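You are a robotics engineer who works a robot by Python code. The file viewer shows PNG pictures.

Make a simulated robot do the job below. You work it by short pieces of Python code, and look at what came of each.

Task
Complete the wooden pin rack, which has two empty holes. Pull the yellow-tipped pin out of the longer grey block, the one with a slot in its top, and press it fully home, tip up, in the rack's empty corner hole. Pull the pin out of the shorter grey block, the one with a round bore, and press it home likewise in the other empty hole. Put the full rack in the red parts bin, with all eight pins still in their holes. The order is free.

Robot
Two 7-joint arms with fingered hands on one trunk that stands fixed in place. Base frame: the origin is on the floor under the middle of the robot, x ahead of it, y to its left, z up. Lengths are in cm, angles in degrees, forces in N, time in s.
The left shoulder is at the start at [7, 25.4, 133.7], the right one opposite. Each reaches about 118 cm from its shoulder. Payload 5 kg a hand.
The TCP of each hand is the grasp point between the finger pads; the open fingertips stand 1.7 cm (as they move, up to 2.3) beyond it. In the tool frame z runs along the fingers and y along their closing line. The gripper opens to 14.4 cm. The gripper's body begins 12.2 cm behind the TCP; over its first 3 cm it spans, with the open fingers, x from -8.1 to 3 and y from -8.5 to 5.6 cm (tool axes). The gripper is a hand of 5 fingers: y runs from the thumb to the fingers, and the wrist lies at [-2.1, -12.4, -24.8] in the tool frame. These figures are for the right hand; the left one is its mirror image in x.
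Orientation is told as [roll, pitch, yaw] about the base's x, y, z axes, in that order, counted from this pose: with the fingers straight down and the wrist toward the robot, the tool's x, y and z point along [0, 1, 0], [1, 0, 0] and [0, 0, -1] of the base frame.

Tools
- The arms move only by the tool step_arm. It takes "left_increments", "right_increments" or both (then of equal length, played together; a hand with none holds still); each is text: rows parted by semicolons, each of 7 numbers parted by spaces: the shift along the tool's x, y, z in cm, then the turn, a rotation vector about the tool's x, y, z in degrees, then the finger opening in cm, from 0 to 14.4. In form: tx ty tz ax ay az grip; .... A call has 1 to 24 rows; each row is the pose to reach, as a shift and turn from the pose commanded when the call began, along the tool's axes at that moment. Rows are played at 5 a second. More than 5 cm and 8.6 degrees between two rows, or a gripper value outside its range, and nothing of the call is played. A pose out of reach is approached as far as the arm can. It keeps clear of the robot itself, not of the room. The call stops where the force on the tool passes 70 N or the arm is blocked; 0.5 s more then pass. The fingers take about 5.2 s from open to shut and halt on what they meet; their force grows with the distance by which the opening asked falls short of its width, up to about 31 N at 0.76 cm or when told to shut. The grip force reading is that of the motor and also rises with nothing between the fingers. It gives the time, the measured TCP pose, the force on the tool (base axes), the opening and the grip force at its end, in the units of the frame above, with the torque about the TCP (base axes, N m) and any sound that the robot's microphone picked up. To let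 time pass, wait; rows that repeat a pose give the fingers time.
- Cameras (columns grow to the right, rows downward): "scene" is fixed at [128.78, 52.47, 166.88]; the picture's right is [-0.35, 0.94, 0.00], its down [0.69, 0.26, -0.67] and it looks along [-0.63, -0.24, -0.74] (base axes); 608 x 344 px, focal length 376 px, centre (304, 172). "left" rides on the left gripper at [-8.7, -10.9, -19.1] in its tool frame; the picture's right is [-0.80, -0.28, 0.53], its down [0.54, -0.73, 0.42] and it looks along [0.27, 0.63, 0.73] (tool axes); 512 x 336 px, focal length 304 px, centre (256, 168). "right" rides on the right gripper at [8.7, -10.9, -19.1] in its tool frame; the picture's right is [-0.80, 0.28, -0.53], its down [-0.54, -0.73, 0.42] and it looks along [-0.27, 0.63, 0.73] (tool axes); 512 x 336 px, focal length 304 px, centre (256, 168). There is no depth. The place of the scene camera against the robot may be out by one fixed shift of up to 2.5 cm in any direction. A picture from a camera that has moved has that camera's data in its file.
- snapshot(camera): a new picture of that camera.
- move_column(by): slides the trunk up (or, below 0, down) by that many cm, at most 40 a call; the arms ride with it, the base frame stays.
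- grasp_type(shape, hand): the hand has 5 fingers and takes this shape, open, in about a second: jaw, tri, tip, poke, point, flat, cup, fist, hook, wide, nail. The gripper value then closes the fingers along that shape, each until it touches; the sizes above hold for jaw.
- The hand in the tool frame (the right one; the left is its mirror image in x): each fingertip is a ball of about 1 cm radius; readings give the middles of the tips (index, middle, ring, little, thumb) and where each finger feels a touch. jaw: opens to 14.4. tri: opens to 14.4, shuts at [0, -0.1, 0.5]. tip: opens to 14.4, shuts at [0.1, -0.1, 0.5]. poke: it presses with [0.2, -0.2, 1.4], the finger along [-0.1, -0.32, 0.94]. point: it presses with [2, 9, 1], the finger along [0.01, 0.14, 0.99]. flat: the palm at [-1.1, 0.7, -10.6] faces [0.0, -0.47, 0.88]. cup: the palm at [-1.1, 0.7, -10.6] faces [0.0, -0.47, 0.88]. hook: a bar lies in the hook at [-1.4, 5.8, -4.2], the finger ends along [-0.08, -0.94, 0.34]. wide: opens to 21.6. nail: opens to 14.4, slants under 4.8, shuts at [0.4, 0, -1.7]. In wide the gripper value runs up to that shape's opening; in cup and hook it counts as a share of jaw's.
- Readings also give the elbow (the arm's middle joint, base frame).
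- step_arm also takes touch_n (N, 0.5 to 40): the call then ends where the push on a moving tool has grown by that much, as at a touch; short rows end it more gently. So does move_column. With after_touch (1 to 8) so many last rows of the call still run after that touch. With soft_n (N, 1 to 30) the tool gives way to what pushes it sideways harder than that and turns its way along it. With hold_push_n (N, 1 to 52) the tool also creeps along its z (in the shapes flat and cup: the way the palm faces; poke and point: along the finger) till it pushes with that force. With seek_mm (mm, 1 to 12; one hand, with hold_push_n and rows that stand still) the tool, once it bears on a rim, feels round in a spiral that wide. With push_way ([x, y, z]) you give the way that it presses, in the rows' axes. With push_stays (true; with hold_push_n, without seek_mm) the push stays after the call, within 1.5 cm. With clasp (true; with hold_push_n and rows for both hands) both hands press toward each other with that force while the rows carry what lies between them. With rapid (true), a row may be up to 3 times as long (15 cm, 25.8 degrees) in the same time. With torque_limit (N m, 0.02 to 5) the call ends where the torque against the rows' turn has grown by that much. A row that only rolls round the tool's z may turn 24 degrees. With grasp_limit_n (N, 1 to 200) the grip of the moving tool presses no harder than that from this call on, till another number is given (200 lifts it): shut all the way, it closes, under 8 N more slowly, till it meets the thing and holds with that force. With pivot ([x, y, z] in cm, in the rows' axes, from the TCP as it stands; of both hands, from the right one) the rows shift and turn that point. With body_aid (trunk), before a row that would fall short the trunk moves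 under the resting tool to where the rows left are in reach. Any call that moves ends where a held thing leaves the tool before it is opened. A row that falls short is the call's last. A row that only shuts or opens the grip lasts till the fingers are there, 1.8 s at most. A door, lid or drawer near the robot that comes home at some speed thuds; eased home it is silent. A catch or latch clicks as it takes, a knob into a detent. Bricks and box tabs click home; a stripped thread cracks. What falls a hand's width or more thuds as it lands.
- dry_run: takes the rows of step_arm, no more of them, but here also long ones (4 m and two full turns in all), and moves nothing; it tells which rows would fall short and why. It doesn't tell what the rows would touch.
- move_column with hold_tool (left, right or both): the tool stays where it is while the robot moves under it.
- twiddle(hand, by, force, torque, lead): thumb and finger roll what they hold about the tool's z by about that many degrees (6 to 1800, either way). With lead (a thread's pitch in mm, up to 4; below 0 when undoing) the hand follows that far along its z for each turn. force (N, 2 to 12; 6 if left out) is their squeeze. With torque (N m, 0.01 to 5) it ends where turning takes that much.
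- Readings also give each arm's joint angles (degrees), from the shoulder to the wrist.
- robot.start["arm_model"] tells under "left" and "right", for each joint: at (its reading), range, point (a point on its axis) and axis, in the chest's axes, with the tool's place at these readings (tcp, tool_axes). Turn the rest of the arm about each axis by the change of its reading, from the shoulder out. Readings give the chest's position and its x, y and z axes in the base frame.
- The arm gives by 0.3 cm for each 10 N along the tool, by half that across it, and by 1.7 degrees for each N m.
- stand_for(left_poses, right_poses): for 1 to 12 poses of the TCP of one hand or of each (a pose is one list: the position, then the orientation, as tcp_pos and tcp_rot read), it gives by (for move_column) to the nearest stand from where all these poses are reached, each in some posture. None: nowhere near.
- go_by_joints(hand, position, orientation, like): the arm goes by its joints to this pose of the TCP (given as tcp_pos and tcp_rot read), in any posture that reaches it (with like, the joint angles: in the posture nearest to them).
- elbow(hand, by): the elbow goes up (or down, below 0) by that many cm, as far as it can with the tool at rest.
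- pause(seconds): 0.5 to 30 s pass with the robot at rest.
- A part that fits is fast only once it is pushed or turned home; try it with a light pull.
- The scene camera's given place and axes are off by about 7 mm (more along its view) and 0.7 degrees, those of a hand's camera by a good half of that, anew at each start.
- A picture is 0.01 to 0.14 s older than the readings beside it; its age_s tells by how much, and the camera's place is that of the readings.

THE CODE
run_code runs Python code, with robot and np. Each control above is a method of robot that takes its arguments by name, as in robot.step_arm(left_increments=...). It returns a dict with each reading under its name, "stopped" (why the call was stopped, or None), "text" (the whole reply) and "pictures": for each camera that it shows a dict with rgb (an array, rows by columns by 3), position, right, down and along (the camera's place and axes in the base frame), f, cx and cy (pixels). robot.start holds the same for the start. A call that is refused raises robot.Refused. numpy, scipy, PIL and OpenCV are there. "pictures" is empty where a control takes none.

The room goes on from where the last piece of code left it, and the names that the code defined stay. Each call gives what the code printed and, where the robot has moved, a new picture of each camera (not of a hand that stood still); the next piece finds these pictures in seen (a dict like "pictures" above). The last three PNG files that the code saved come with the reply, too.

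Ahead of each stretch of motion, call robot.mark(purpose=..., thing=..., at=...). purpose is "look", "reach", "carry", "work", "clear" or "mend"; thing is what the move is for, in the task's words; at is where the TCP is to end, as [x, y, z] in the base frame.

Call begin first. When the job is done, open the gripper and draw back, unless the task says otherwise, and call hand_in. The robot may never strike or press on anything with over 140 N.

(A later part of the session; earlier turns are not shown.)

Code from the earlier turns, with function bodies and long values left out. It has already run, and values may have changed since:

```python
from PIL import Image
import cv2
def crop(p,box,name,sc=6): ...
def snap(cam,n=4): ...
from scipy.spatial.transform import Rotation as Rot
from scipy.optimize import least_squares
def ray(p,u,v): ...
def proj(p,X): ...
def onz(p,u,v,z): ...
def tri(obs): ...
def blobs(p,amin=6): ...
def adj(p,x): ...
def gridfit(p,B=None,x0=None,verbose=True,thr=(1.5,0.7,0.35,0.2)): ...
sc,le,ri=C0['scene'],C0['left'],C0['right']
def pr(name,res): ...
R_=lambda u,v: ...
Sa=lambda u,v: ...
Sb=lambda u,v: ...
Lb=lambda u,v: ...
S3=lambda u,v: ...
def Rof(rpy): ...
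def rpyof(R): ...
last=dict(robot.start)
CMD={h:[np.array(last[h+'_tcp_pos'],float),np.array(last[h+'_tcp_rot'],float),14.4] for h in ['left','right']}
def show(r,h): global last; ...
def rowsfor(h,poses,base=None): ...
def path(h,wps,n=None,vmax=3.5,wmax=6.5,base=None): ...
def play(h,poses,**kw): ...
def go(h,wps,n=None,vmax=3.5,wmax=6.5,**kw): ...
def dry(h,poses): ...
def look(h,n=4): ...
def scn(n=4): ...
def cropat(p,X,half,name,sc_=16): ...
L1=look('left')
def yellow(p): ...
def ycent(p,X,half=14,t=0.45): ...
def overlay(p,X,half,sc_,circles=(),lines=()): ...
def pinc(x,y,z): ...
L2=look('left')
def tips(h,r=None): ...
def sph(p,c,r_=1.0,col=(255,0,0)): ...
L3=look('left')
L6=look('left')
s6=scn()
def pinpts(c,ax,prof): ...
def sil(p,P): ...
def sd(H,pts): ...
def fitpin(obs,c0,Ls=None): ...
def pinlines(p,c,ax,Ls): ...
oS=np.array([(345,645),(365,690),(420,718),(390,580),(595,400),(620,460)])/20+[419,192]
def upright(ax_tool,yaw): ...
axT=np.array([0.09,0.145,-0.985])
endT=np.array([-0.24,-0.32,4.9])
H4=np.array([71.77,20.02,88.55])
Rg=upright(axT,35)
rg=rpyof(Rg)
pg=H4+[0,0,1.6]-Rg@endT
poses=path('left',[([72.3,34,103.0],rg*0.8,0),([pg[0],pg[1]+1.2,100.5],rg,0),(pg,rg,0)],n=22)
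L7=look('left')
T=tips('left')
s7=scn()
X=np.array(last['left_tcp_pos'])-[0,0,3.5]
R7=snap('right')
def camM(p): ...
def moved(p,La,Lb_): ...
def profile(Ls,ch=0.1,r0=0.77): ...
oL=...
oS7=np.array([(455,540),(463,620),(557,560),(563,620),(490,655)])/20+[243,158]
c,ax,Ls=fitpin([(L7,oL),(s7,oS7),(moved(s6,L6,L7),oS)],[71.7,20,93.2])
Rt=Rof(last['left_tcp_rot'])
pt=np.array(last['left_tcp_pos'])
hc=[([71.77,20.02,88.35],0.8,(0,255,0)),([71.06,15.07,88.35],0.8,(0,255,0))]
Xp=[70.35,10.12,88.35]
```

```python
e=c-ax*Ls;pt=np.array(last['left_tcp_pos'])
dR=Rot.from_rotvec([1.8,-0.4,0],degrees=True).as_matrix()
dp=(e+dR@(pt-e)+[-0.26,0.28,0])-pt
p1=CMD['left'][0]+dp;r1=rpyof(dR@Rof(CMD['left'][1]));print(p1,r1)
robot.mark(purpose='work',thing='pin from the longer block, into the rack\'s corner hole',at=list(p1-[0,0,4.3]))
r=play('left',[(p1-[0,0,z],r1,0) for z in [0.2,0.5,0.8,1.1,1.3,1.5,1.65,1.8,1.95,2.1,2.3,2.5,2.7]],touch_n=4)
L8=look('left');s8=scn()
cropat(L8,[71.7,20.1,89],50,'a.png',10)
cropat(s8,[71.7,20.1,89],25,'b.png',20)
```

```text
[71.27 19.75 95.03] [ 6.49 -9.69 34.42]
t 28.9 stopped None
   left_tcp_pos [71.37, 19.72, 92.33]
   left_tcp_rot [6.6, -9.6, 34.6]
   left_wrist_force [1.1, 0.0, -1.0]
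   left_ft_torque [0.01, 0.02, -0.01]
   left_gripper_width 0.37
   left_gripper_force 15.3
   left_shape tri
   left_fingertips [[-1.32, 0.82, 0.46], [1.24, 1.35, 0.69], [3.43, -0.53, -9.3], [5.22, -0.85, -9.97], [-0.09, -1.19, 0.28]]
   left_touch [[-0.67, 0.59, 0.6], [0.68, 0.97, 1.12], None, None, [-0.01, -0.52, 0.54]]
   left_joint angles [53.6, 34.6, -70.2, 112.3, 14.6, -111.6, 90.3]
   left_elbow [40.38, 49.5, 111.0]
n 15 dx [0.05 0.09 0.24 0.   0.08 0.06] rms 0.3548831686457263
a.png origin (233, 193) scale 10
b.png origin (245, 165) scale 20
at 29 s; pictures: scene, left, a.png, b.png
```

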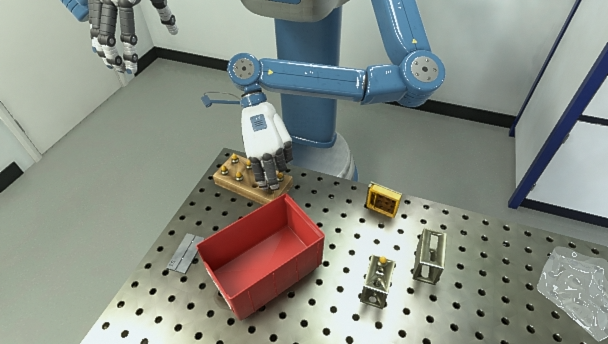

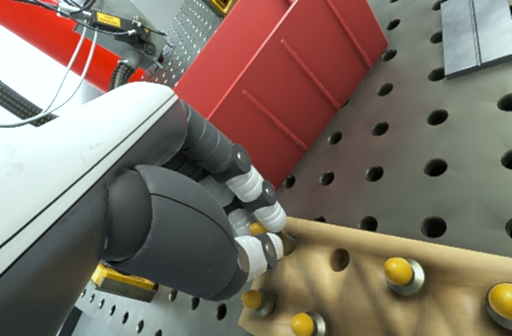

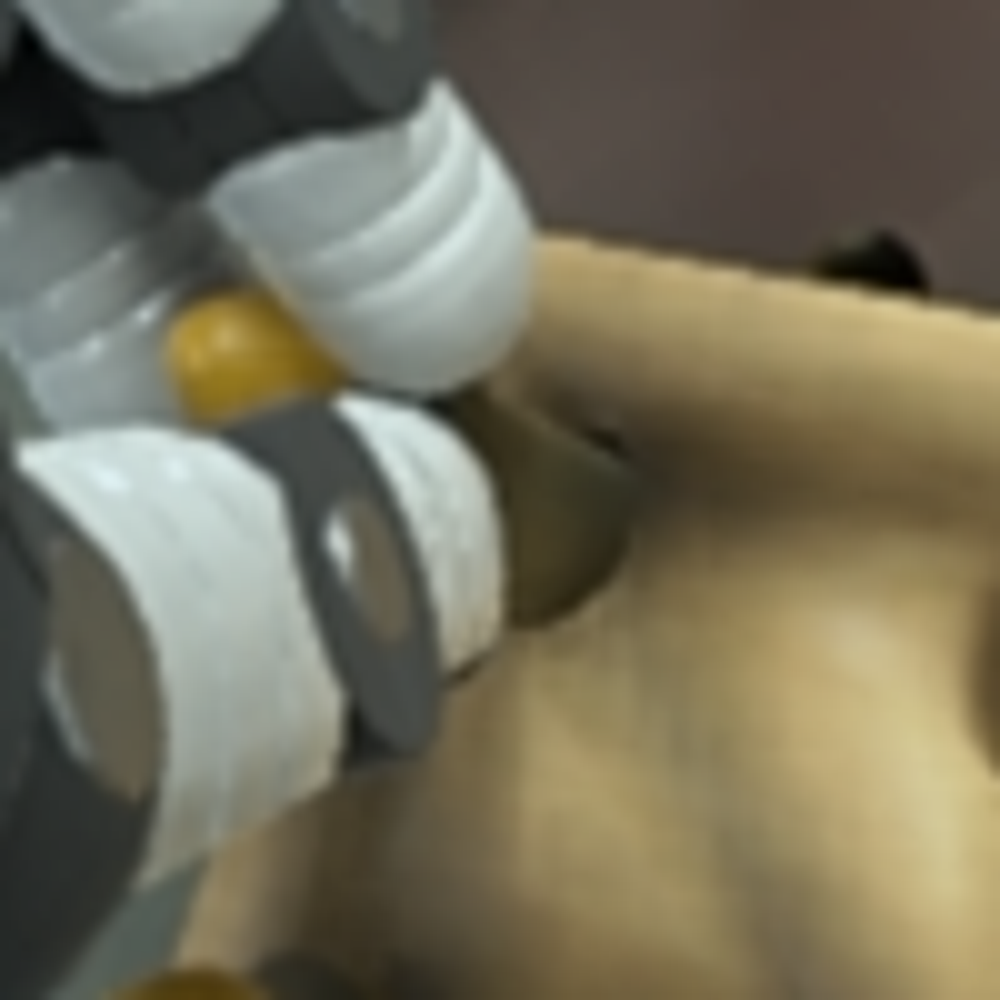

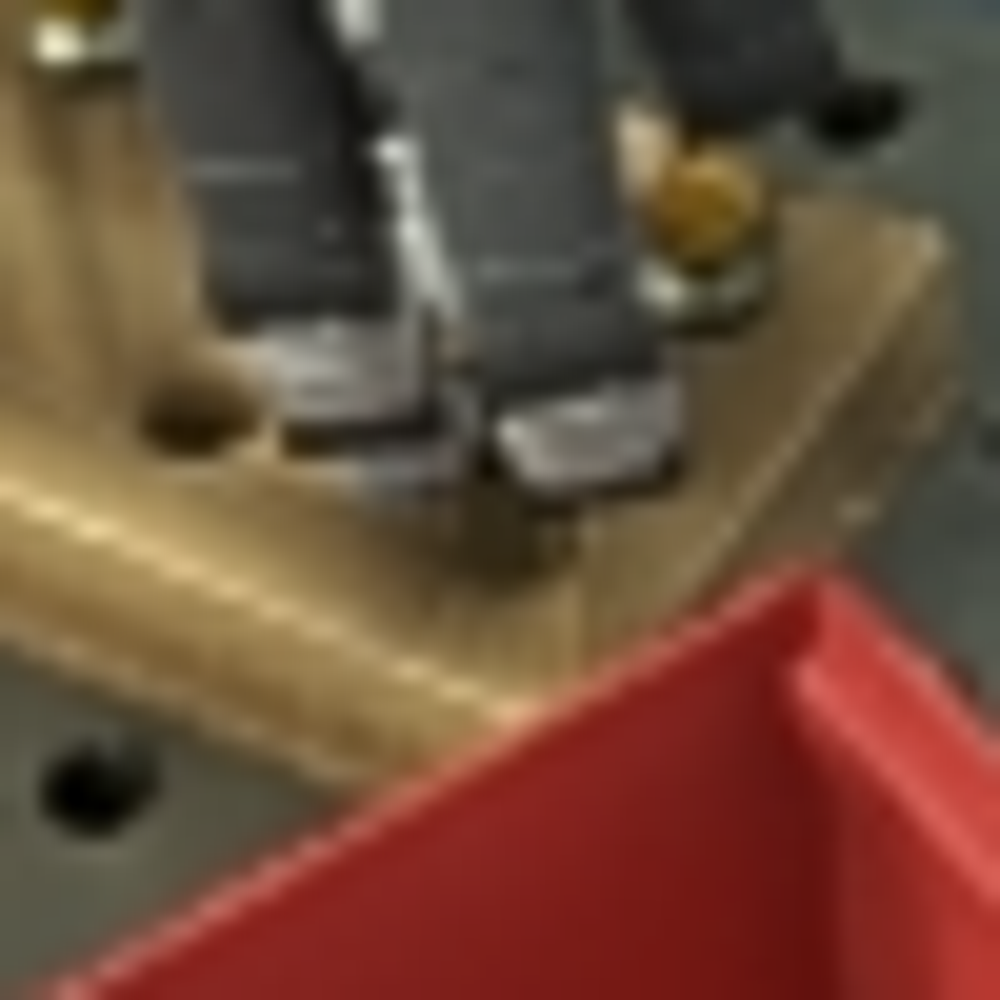

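```python
robot.mark(purpose='work',thing='pin from the longer block, pressed home in the corner hole',at=list(p1-[0,0,4.3]))
p=CMD['left'][0].copy()
r=play('left',[(p-[0,0,z],r1,0) for z in np.r_[np.arange(0.2,1.3,0.2),np.arange(1.3,2.41,0.1)]],touch_n=12,grasp_limit_n=22)
print(tips('left'))
L9=look('left');s9=scn()
cropat(L9,[71.7,20.1,89],50,'a.png',10)
```

```text
t 32.9 stopped stopped in row 18 (left hand): the force on the tool changed by as much as was asked; the commanded pose now lies on the row's line, as far along as the tool got
   left_tcp_pos [71.45, 19.71, 90.71]
   left_tcp_rot [6.6, -9.8, 34.5]
   left_wrist_force [-0.1, 0.3, -0.1]
   left_ft_torque [0.04, -0.04, -0.04]
   left_gripper_width 0.34
   left_gripper_force 21.9
   left_shape tri
   left_fingertips [[-1.25, 0.83, 0.46], [1.24, 1.35, 0.69], [3.43, -0.53, -9.3], [5.22, -0.85, -9.97], [-0.03, -1.07, 0.28]]
   left_touch [[-0.62, 0.73, 0.75], [0.76, 1.0, 1.21], None, None, [0.02, -0.44, 0.6]]
   left_joint angles [52.3, 34.3, -70.7, 111.2, 12.9, -110.4, 90.7]
   left_elbow [39.94, 49.17, 109.77]
[[ 72.88  19.25  90.26]
 [ 71.88  21.6   90.4 ]
 [ 68.34  20.41 100.11]
 [ 67.    21.55 100.92]
 [ 70.62  19.14  90.25]]
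n 13 dx [ 0.    0.16  0.24 -0.09  0.07  0.07] rms 0.24025781356299455
a.png origin (220, 187) scale 10
at 33 s; pictures: scene, left, a.png
```

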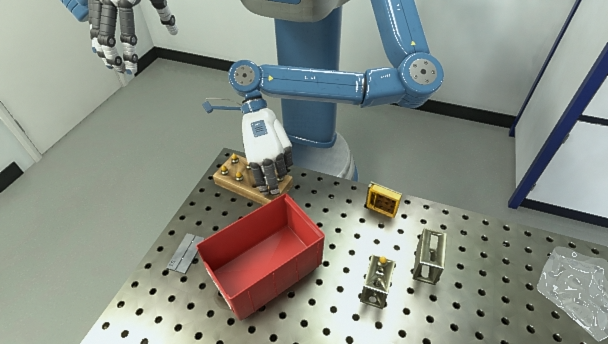

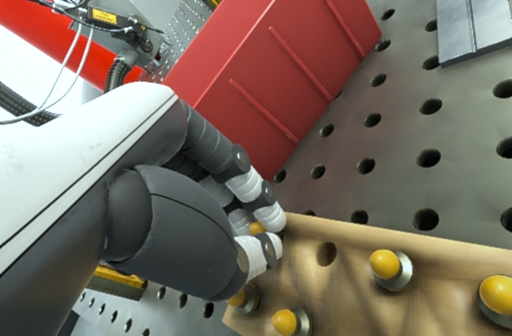

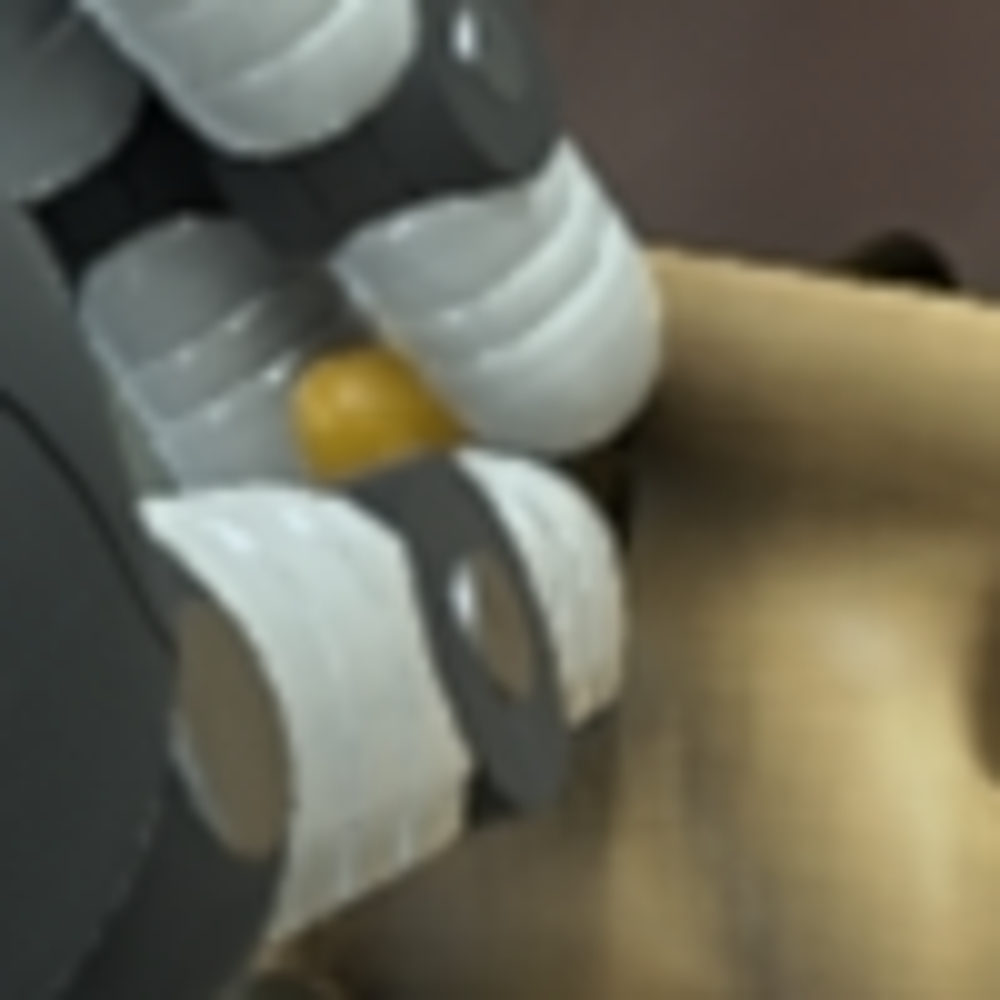

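```python
robot.mark(purpose='work',thing='pin from the longer block, pressed home in the corner hole',at=[71.4,19.7,90.6])
p=CMD['left'][0].copy();rr=CMD['left'][1].copy()
way=Rof(rr).T@np.array([0,0,-1.])
r=play('left',[(p,rr,0)]*8,hold_push_n=25,push_way=[float(v) for v in way])
print(r['text'][:400])
print(tips('left'))
L10=look('left')
cropat(L10,[71.7,20.1,89],50,'a.png',10)
```

```text
t 34.7 stopped None
   left_tcp_pos [71.61, 19.48, 90.42]
   left_tcp_rot [6.3, -10.3, 34.8]
   left_wrist_force [-3.3, -0.2, 22.3]
   left_mean force [-1.07, 0.33, 20.09]
   left_ft_torque [0.03, -0.05, 0.02]
   left_gripper_width 0.43
   left_gripper_force 22.5
   left_shape tri
   left_fingertips [[-1.25, 0.83, 0.46], [1.16, 1.52, 0.64], [3.43, -0.53, -9.3], [5.22, -0.85, -9.97], [-0.02, -0.92, 0.19]]
   left_touch [[-0.71, 0.85, 1.07], [0.64, 1.12, 1.15], None, None, [0.13, -0.51, 0.69]]
   left_joint angles [52.0, 34.2, -70.7, 110.9, 12.2, -110.0, 90.8]
   left_elbow [39.78, 48.91, 109.62]
time_s: 34.7
left_tcp_pos: [71.61, 19.48, 90.42]
left_tcp_rot: [6.3, -10.3, 34.8]
left_wrist_force: [-3.3, -0.2, 22.3]
left_mean force: [-1.07, 0.33, 20.09]
left_ft_torque: [0.03, -0.05, 0.02]
left_gripper_width: 0.43
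left_gripper_force: 22.5
left_shape: tri
left_fingertips: [[-1.25, 0.83, 0.46], [1.16, 1.52, 0.64], [3.43, -0.53, -9.3], [5.22, -0.85, -9.97], [-0.02, -0.92, 0.19]]
left_touch: [[-0.
[[ 73.05  19.03  89.98]
 [ 72.21  21.39  90.19]
 [ 68.41  20.16  99.79]
 [ 67.05  21.3  100.58]
 [ 70.89  18.98  90.07]]
n 13 dx [ 0.01  0.03  0.25 -0.19  0.01  0.07] rms 0.22481782607360085
a.png origin (218, 187) scale 10
at 35 s; pictures: scene, a.png
```

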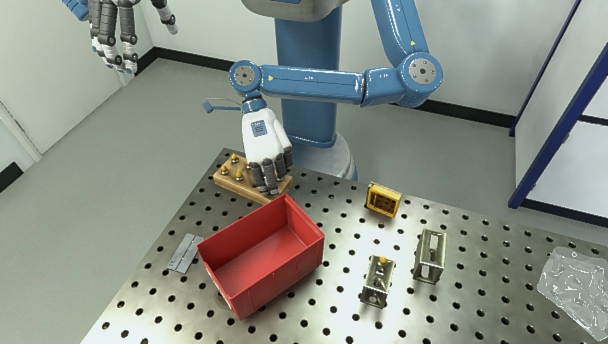

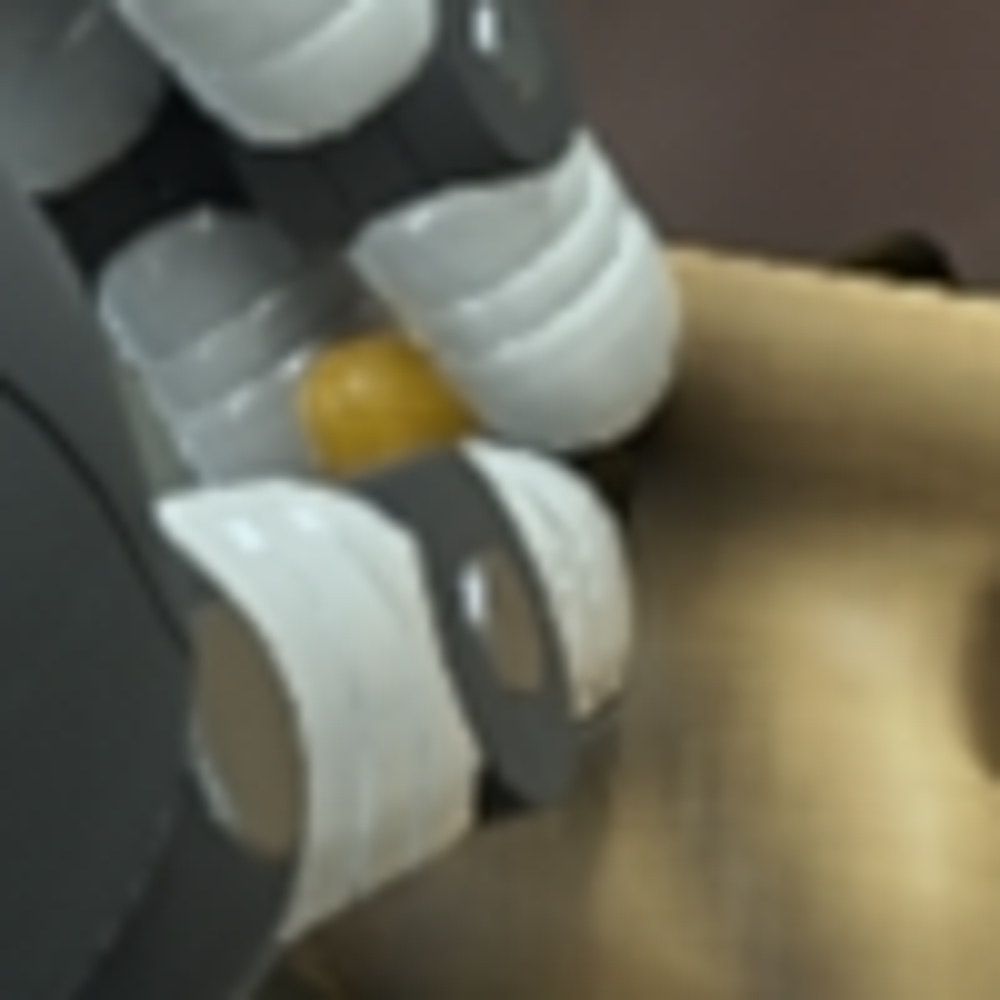

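```python
robot.mark(purpose='work',thing='pin in the corner hole, light pull',at=[71.4,19.7,91.1])
p=CMD['left'][0].copy();rr=CMD['left'][1].copy()
r=play('left',[(p+[0,0,z],rr,0) for z in [0.25,0.5,0.7]])
print(r['left_tcp_pos'])
```

```text
t 35.5 stopped None
   left_tcp_pos [71.57, 19.47, 90.44]
   left_tcp_rot [6.4, -10.1, 34.7]
   left_wrist_force [0.1, 0.9, 9.4]
   left_ft_torque [-0.04, -0.04, 0.0]
   left_gripper_width 0.42
   left_gripper_force 22.2
   left_shape tri
   left_fingertips [[-1.25, 0.83, 0.46], [1.16, 1.52, 0.64], [3.43, -0.53, -9.3], [5.22, -0.85, -9.97], [0.04, -1.03, 0.31]]
   left_touch [[-0.69, 0.76, 1.03], [0.66, 1.09, 1.31], None, None, [0.18, -0.41, 0.6]]
   left_joint angles [51.9, 34.2, -70.5, 111.1, 12.4, -110.3, 90.7]
   left_elbow [39.78, 48.91, 109.62]
[71.57, 19.47, 90.44]
at 36 s; pictures: scene
```

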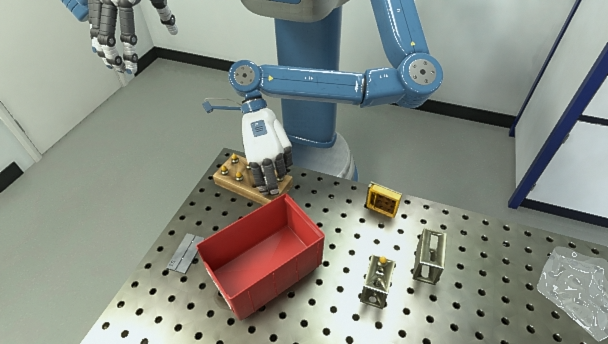

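```python
p=CMD['left'][0].copy();rr=CMD['left'][1].copy()
r=play('left',[(p+[0,0,z],rr,0) for z in [0.25,0.5,0.7,0.85,1.0,1.0,1.0]])
L11=look('left');s11=scn()
cropat(L11,[71.7,20.1,89],50,'a.png',10)
for P_ in (L9,L10,L11): print(ycent(P_,[70.35,10.15,90.2],half=26,t=0.62)[1:]-proj(P_,[70.35,10.15,90.2]), ycent(P_,[71.72,20.08,90.7],half=16,t=0.62)[1:]-proj(P_,[71.72,20.08,90.7]))
```

```text
t 37.5 stopped None
   left_tcp_pos [71.33, 19.65, 91.04]
   left_tcp_rot [6.6, -9.9, 34.5]
   left_wrist_force [0.0, -0.3, -1.0]
   left_mean force [-0.08, -0.46, -1.01]
   left_ft_torque [0.0, 0.01, 0.0]
   left_gripper_width 0.45
   left_gripper_force 22.3
   left_shape tri
   left_fingertips [[-1.25, 0.83, 0.46], [1.18, 1.47, 0.79], [3.43, -0.53, -9.3], [5.22, -0.85, -9.97], [0.04, -1.03, 0.31]]
   left_touch [[-0.68, 0.82, 0.87], [0.65, 1.1, 1.3], None, None, [0.09, -0.34, 0.49]]
   left_joint angles [52.1, 34.3, -70.1, 111.6, 12.9, -110.8, 90.3]
   left_elbow [39.53, 49.14, 109.74]
n 14 dx [-0.05  0.11  0.12 -0.04  0.03  0.07] rms 0.25993051883717183
a.png origin (223, 187) scale 10
[-0.88  0.32] [ 1.07 -1.03]
[-1.2   0.39] [ 2.49 -1.16]
[-0.73  0.41] [-2.16 -1.93]
at 38 s; pictures: scene, left, a.png
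```

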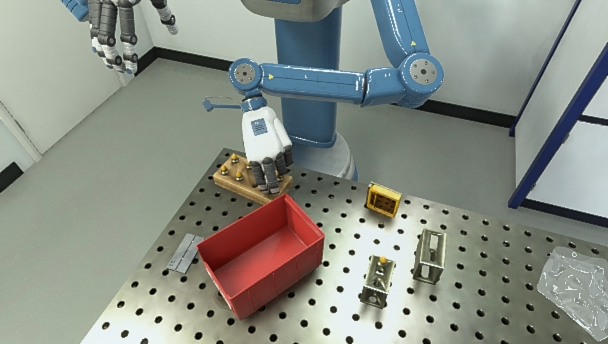

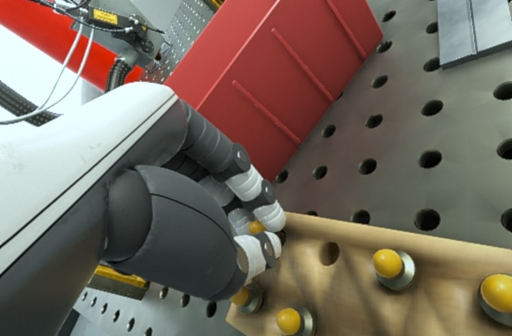

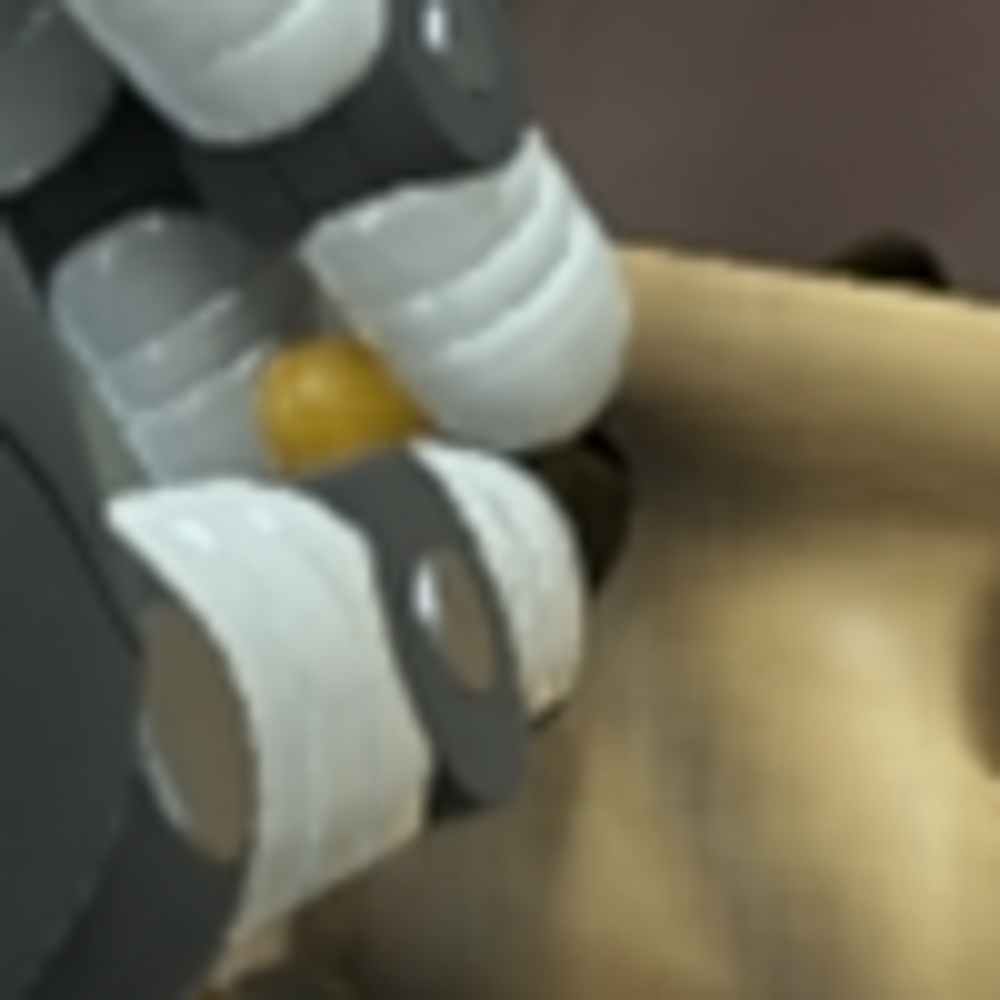

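```python
def ycontour(p,X,half=26,t=0.6):
    u,v=proj(p,X);u0,v0=max(0,int(u)-half),max(0,int(v)-half)
    y=yellow(p)[v0:v0+2*half,u0:u0+2*half].astype(np.float32)
    y=cv2.resize(y,None,fx=8,fy=8,interpolation=cv2.INTER_CUBIC)>t
    n,lab,st,ce=cv2.connectedComponentsWithStats(y.astype('uint8'))
    i=1+np.argmin(np.linalg.norm(ce[1:]-np.array([u-u0,v-v0])*8,axis=1)+1e3*(st[1:,4]<200))
    cs,_=cv2.findContours((lab==i).astype('uint8'),cv2.RETR_EXTERNAL,cv2.CHAIN_APPROX_NONE)
    c_=cs[0][:,0,:];c_=c_[np.linspace(0,len(c_)-1,30).astype(int)]
    return (c_+.5)/8+[u0,v0]
def og(r0,hh,ex): return np.array([(hh*t,r0*np.sqrt(max(1-t**ex,0))) for t in np.linspace(0,1,24)])
obs=[(p,ycontour(p,[85.07,52.47,94.3],t=0.5)) for p in (le,L1,L2,L3,L6,sc)]
f=lambda x:np.concatenate([sd(sil(p,pinpts(x[:3],[0,0,1],og(x[3],x[4],x[5]))),pts) for p,pts in obs])
rs=least_squares(f,[85.05,52.47,94.1,.8,1.2,2]);print('block pin',rs.x,np.std(rs.fun));OG=rs.x[3:]
for X in ([70.35,10.15,90.2],[66.08,15.8,90.2]):
    obs=[(p,ycontour(p,X,t=0.62)) for p in ((L7,L8,L9,L10,ri) if X[0]>70 else (L8,L9,L10))]
    f=lambda x:np.concatenate([sd(sil(p,pinpts(x[:3],[0,0,1],og(x[3],*OG[1:]))),pts) for p,pts in obs])
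    rs=least_squares(f,[*X,.8],loss='soft_l1');print('rack pin',rs.x,np.std(rs.fun))
def ogl(p,c_,col=(255,0,0)):
    P=pinpts(c_,[0,0,1],og(*OG));H=sil(p,P);return (P[np.r_[H.vertices,H.vertices[0]]],col)
ims=[]
for P_ in (L9,L10):
    u_=np.array([71.72-71.01,20.08-15.13,0]);v_=np.array([-u_[1],u_[0],0]);b_=np.array([71.72,20.08,90.1])
    ims.append(overlay(P_,[69,16,89],115,4,(),[ogl(P_,b_+d) for d in (0*u_,-2*u_,v_,v_-u_)]))
Image.fromarray(np.hstack(ims)).save('a.png')
```

```text
block pin [85.05 52.46 93.94  0.68  1.08  3.34] 0.6852842586874247
rack pin [70.31 10.16 90.1   0.62] 0.7300546183535874
rack pin [66.15 15.92 89.85  0.61] 1.8927773580564504
at 38 s; pictures: a.png
```

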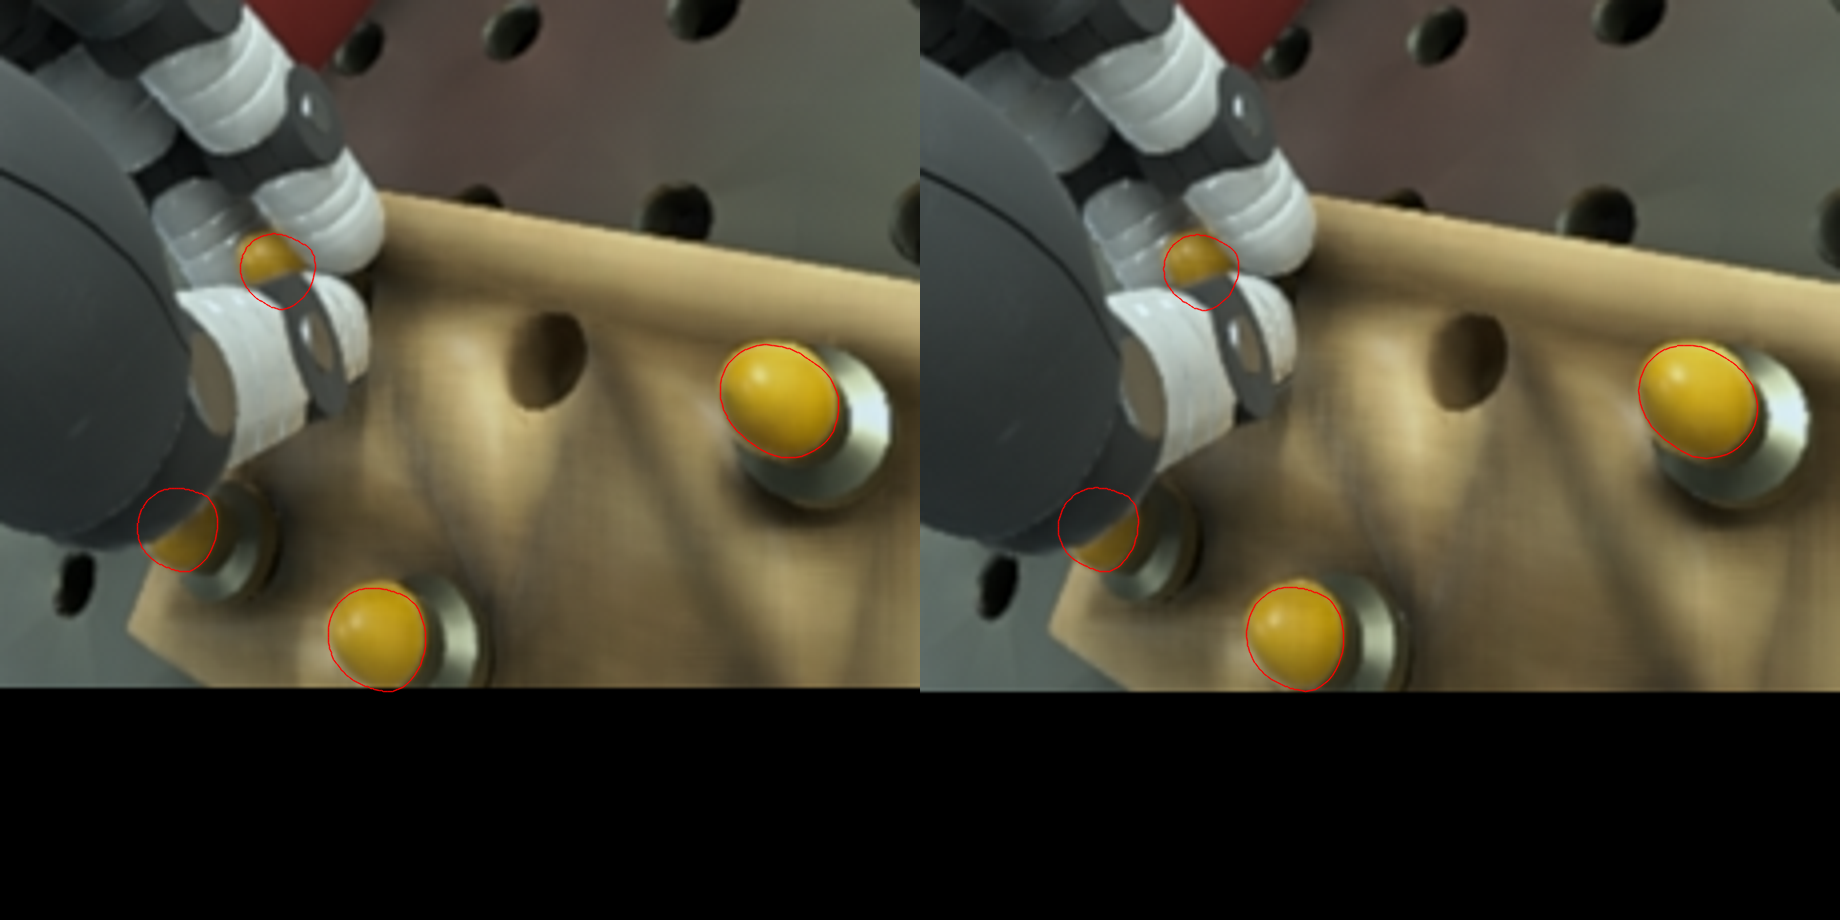

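```python
robot.mark(purpose='work',thing='pin in the corner hole, lifted clear to press home again',at=[71.35,19.7,94.2])
CMD['left'][0]=np.array(last['left_tcp_pos']);CMD['left'][1]=np.array(last['left_tcp_rot'])
p=CMD['left'][0].copy();rr=CMD['left'][1].copy()
r=play('left',[(p+[0,0.03,z],rr,0) for z in [0.3,0.7,1.2,1.7,2.2,2.7,3.0,3.2]],grasp_limit_n=16)
L12=look('left');s12=scn()
cropat(L12,[71.7,20.1,90.5],50,'a.png',10)
cropat(s12,[71.7,20.1,90.5],25,'b.png',20)
```

```text
t 39.4 stopped None
   left_tcp_pos [71.58, 19.7, 94.17]
   left_tcp_rot [6.6, -10.0, 34.5]
   left_wrist_force [0.6, -0.2, -1.0]
   left_ft_torque [-0.01, 0.02, -0.02]
   left_gripper_width 0.33
   left_gripper_force 16.1
   left_shape tri
   left_fingertips [[-1.25, 0.83, 0.46], [1.3, 1.45, 0.81], [3.43, -0.53, -9.3], [5.22, -0.85, -9.97], [0.14, -1.07, 0.37]]
   left_touch [[-0.49, 0.73, 0.53], [0.89, 0.96, 0.94], None, None, [0.12, -0.37, 0.6]]
   left_joint angles [53.6, 34.3, -68.2, 113.2, 14.3, -113.3, 88.6]
   left_elbow [40.59, 49.16, 110.82]
n 14 dx [-0.    0.12  0.25 -0.14  0.11  0.08] rms 0.24614079577128314
a.png origin (236, 195) scale 10
b.png origin (245, 161) scale 20
at 39 s; pictures: scene, left, a.png, b.png
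```

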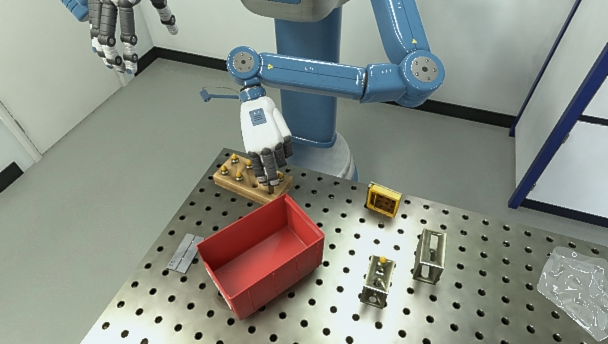

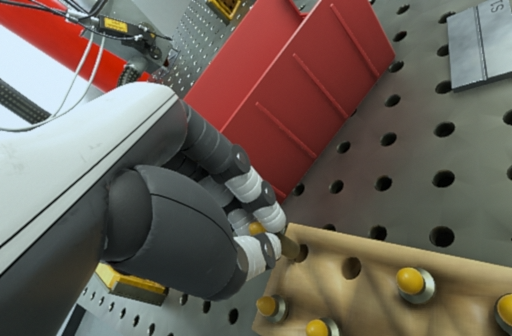

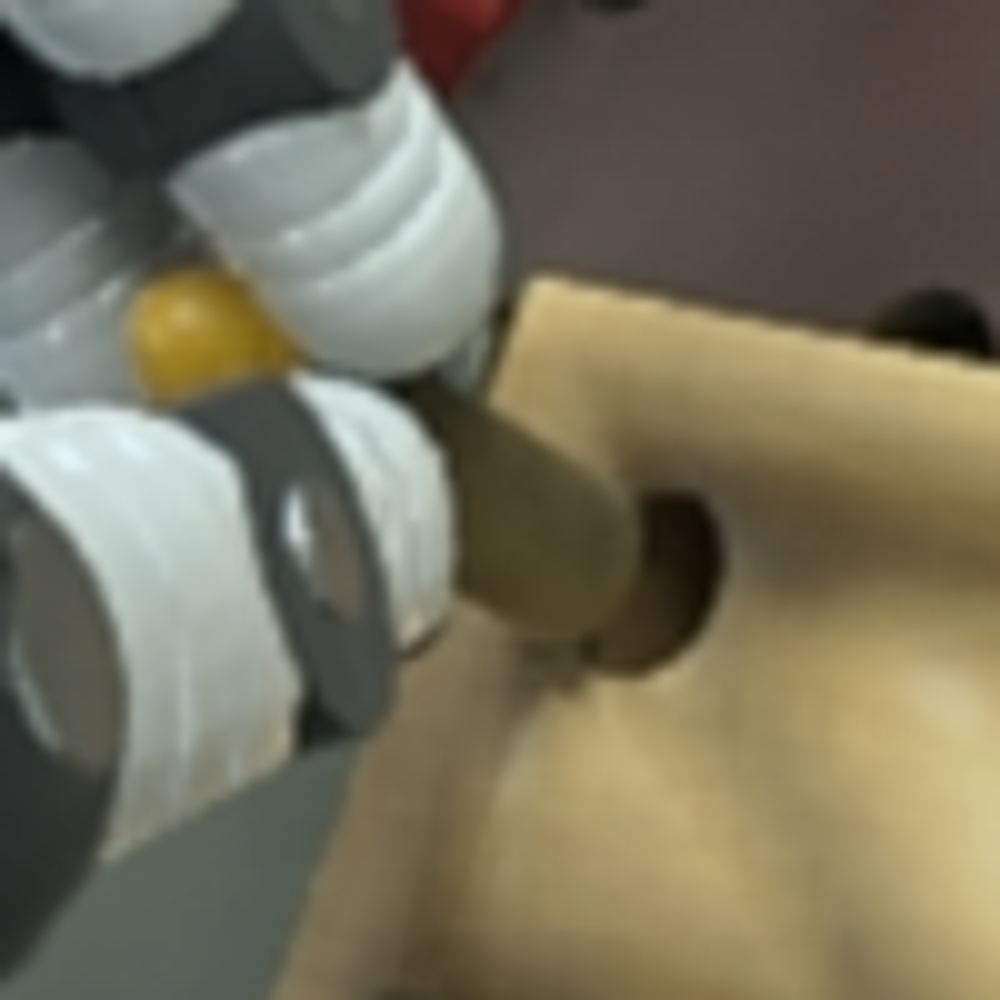

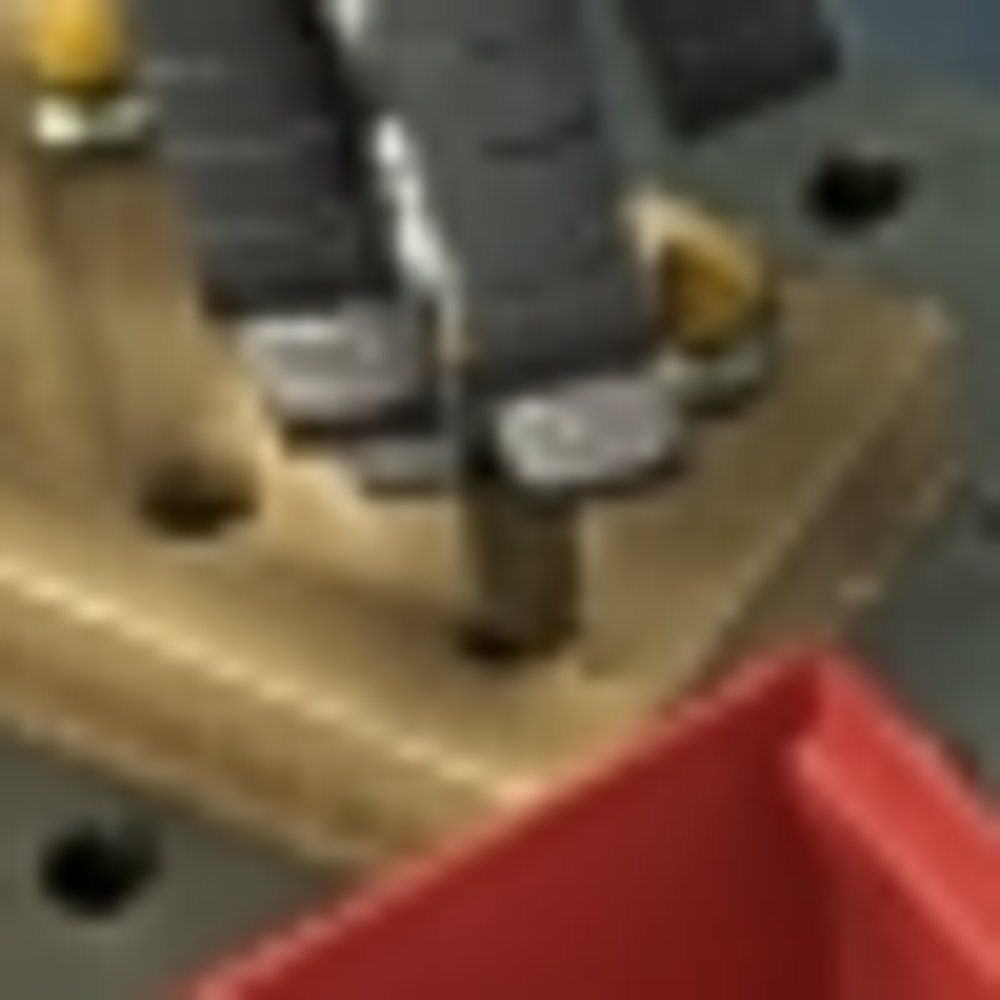

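```python
oL=np.array([(500,408),(560,448),(615,488),(640,545),(620,598),(560,640),(510,622),(465,596),(132,325),(153,285),(145,383),(205,267)])/10+[236,195]
oS12=np.array([(464,510),(470,590),(580,520),(585,600)])/20+[245,161]
def profile(Ls,ch=0.1,r0=0.75):
    P=[(-Ls,r0-ch),(-Ls+ch,r0)]+[(z,r0) for z in np.linspace(-Ls+0.3,1.3,4)]
    P+=[(1.3+1.25*t,r0*np.sqrt(max(1-t**1.6,0))) for t in np.linspace(0.05,1,20)]
    return np.array(P)
c,ax,Ls=fitpin([(L12,oL),(s12,oS12)],[71.7,20,92.4],Ls=3.05)
e=c-ax*Ls;print('end',e,'hole',onz(L12,236+64.9,195+58.3,88.33))
```

```text
collar [71.75 20.38 92.17] tilt x,y [1.76 0.58] Ls 2.5 res [ 0.22  0.02 -0.39  0.09 -0.09  0.04 -0.06 -0.12  0.03  0.02  0.01 -0.1  -0.04  0.25 -0.02  0.08  0.  ]
end [71.66 20.35 89.12] hole [71.72 20.13 88.33]
at 39 s; pictures: none, as the robot has not moved
```

```python
robot.mark(purpose='work',thing='pin from the longer block, pressed home in the corner hole',at=[71.5,19.5,90.4])
p=CMD['left'][0]+[0.13,-0.22,0];rr=CMD['left'][1].copy()
r=play('left',[(p-[0,0,z],rr,0) for z in [0.1,0.3,0.5,0.7,0.9,1.1,1.4,1.8,2.2,2.6,3.0]],touch_n=4)
if not r['stopped']:
    p=CMD['left'][0].copy()
    r=play('left',[(p-[0,0,z],rr,0) for z in np.linspace(0.15,3.0,24)],touch_n=35,grasp_limit_n=25)
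print(tips('left'))
L13=look('left')
cropat(L13,[71.7,20.1,89],50,'a.png',10)
def chk(P_,X=[71.72,20.08,90.7]): print('ref',ycent(P_,[70.35,10.15,90.2],half=26,t=0.62)[1:]-proj(P_,[70.35,10.15,90.2]),'pin', ycent(P_,X,half=16,t=0.62)[1:]-proj(P_,X))
chk(L13)
```

```text
t 42.0 stopped None
   left_tcp_pos [71.44, 19.43, 91.1]
   left_tcp_rot [6.6, -9.9, 34.5]
   left_wrist_force [-0.4, 0.3, -1.6]
   left_ft_torque [-0.01, -0.02, 0.03]
   left_gripper_width 0.33
   left_gripper_force 16.4
   left_shape tri
   left_fingertips [[-1.25, 0.83, 0.46], [1.3, 1.45, 0.81], [3.43, -0.53, -9.3], [5.22, -0.85, -9.97], [0.14, -1.07, 0.37]]
   left_touch [[-0.65, 0.69, 0.73], [0.77, 0.98, 0.95], None, None, [0.21, -0.36, 0.55]]
   left_joint angles [52.1, 34.0, -69.9, 111.3, 12.7, -110.8, 90.1]
   left_elbow [39.96, 48.83, 109.64]
t 46.7 stopped stopped in row 21 (left hand): the force on the tool changed by as much as was asked; the commanded pose now lies on the row's line, as far along as the tool got
   left_tcp_pos [71.84, 19.24, 90.57]
   left_tcp_rot [6.4, -10.6, 34.7]
   left_wrist_force [-0.8, -0.7, 3.3]
   left_ft_torque [0.01, 0.02, -0.03]
   left_gripper_width 0.32
   left_gripper_force 25.4
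   left_shape tri
   left_fingertips [[-1.28, 0.57, 0.39], [1.44, 1.53, 0.78], [3.43, -0.53, -9.3], [5.22, -0.85, -9.97], [-0.04, -0.78, 0.13]]
   left_touch [[-0.66, 0.63, 1.32], [0.97, 1.19, 1.26], None, None, [0.21, -0.21, 0.61]]
   left_joint angles [51.4, 33.4, -70.0, 110.6, 11.2, -110.5, 90.1]
   left_elbow [39.78, 48.43, 108.89]
[[ 73.08  18.6   90.15]
 [ 72.31  21.41  90.25]
 [ 68.61  19.89  99.93]
 [ 67.25  21.02 100.72]
 [ 71.24  18.8   90.3 ]]
n 12 dx [ 0.04  0.08  0.31 -0.04  0.07  0.14] rms 0.1889322699389233
a.png origin (215, 190) scale 10
ref [-0.59 -1.19] pin [ 1.32 -5.66]
at 47 s; pictures: scene, left, a.png
```

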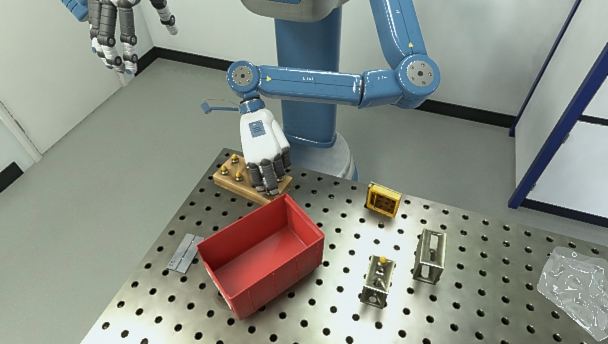

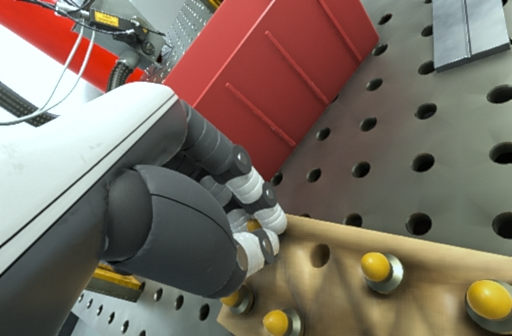

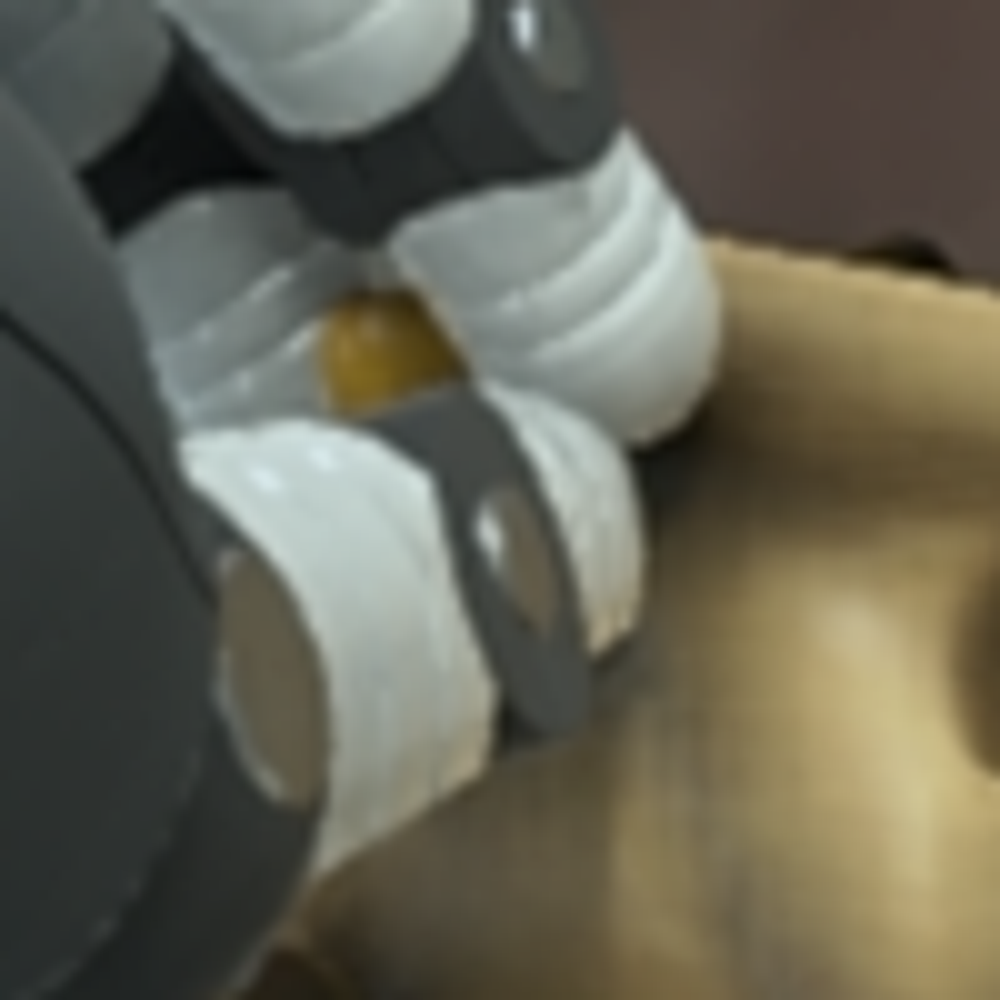

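```python
robot.mark(purpose='work',thing='pin in the corner hole, light pull',at=[71.8,19.3,91.0])
p=CMD['left'][0].copy();rr=CMD['left'][1].copy()
r=play('left',[(p+[0,0,z],rr,0) for z in np.linspace(0.07,0.7,10)],touch_n=6,grasp_limit_n=16)
L14=look('left');chk(L14)
cropat(L14,[71.7,20.1,89],50,'a.png',10)
```

```text
t 48.8 stopped None
   left_tcp_pos [71.76, 19.35, 91.05]
   left_tcp_rot [6.4, -10.5, 34.7]
   left_wrist_force [-0.2, -0.2, -1.3]
   left_ft_torque [-0.04, 0.02, 0.01]
   left_gripper_width 0.23
   left_gripper_force 15.9
   left_shape tri
   left_fingertips [[-1.32, 0.52, 0.54], [1.38, 1.58, 0.74], [3.43, -0.53, -9.3], [5.22, -0.85, -9.97], [0.01, -0.8, 0.28]]
   left_touch [[-0.83, 0.67, 1.41], [0.95, 1.16, 1.36], None, None, [0.07, -0.18, 0.47]]
   left_joint angles [51.5, 33.5, -69.6, 111.0, 11.4, -110.9, 89.8]
   left_elbow [39.81, 48.37, 109.17]
n 13 dx [ 0.04  0.12  0.28 -0.18  0.06  0.17] rms 0.22974569487903826
ref [-1.21 -1.36] pin [-2.88 -6.86]
a.png origin (219, 192) scale 10
at 49 s; pictures: scene, left, a.png
```

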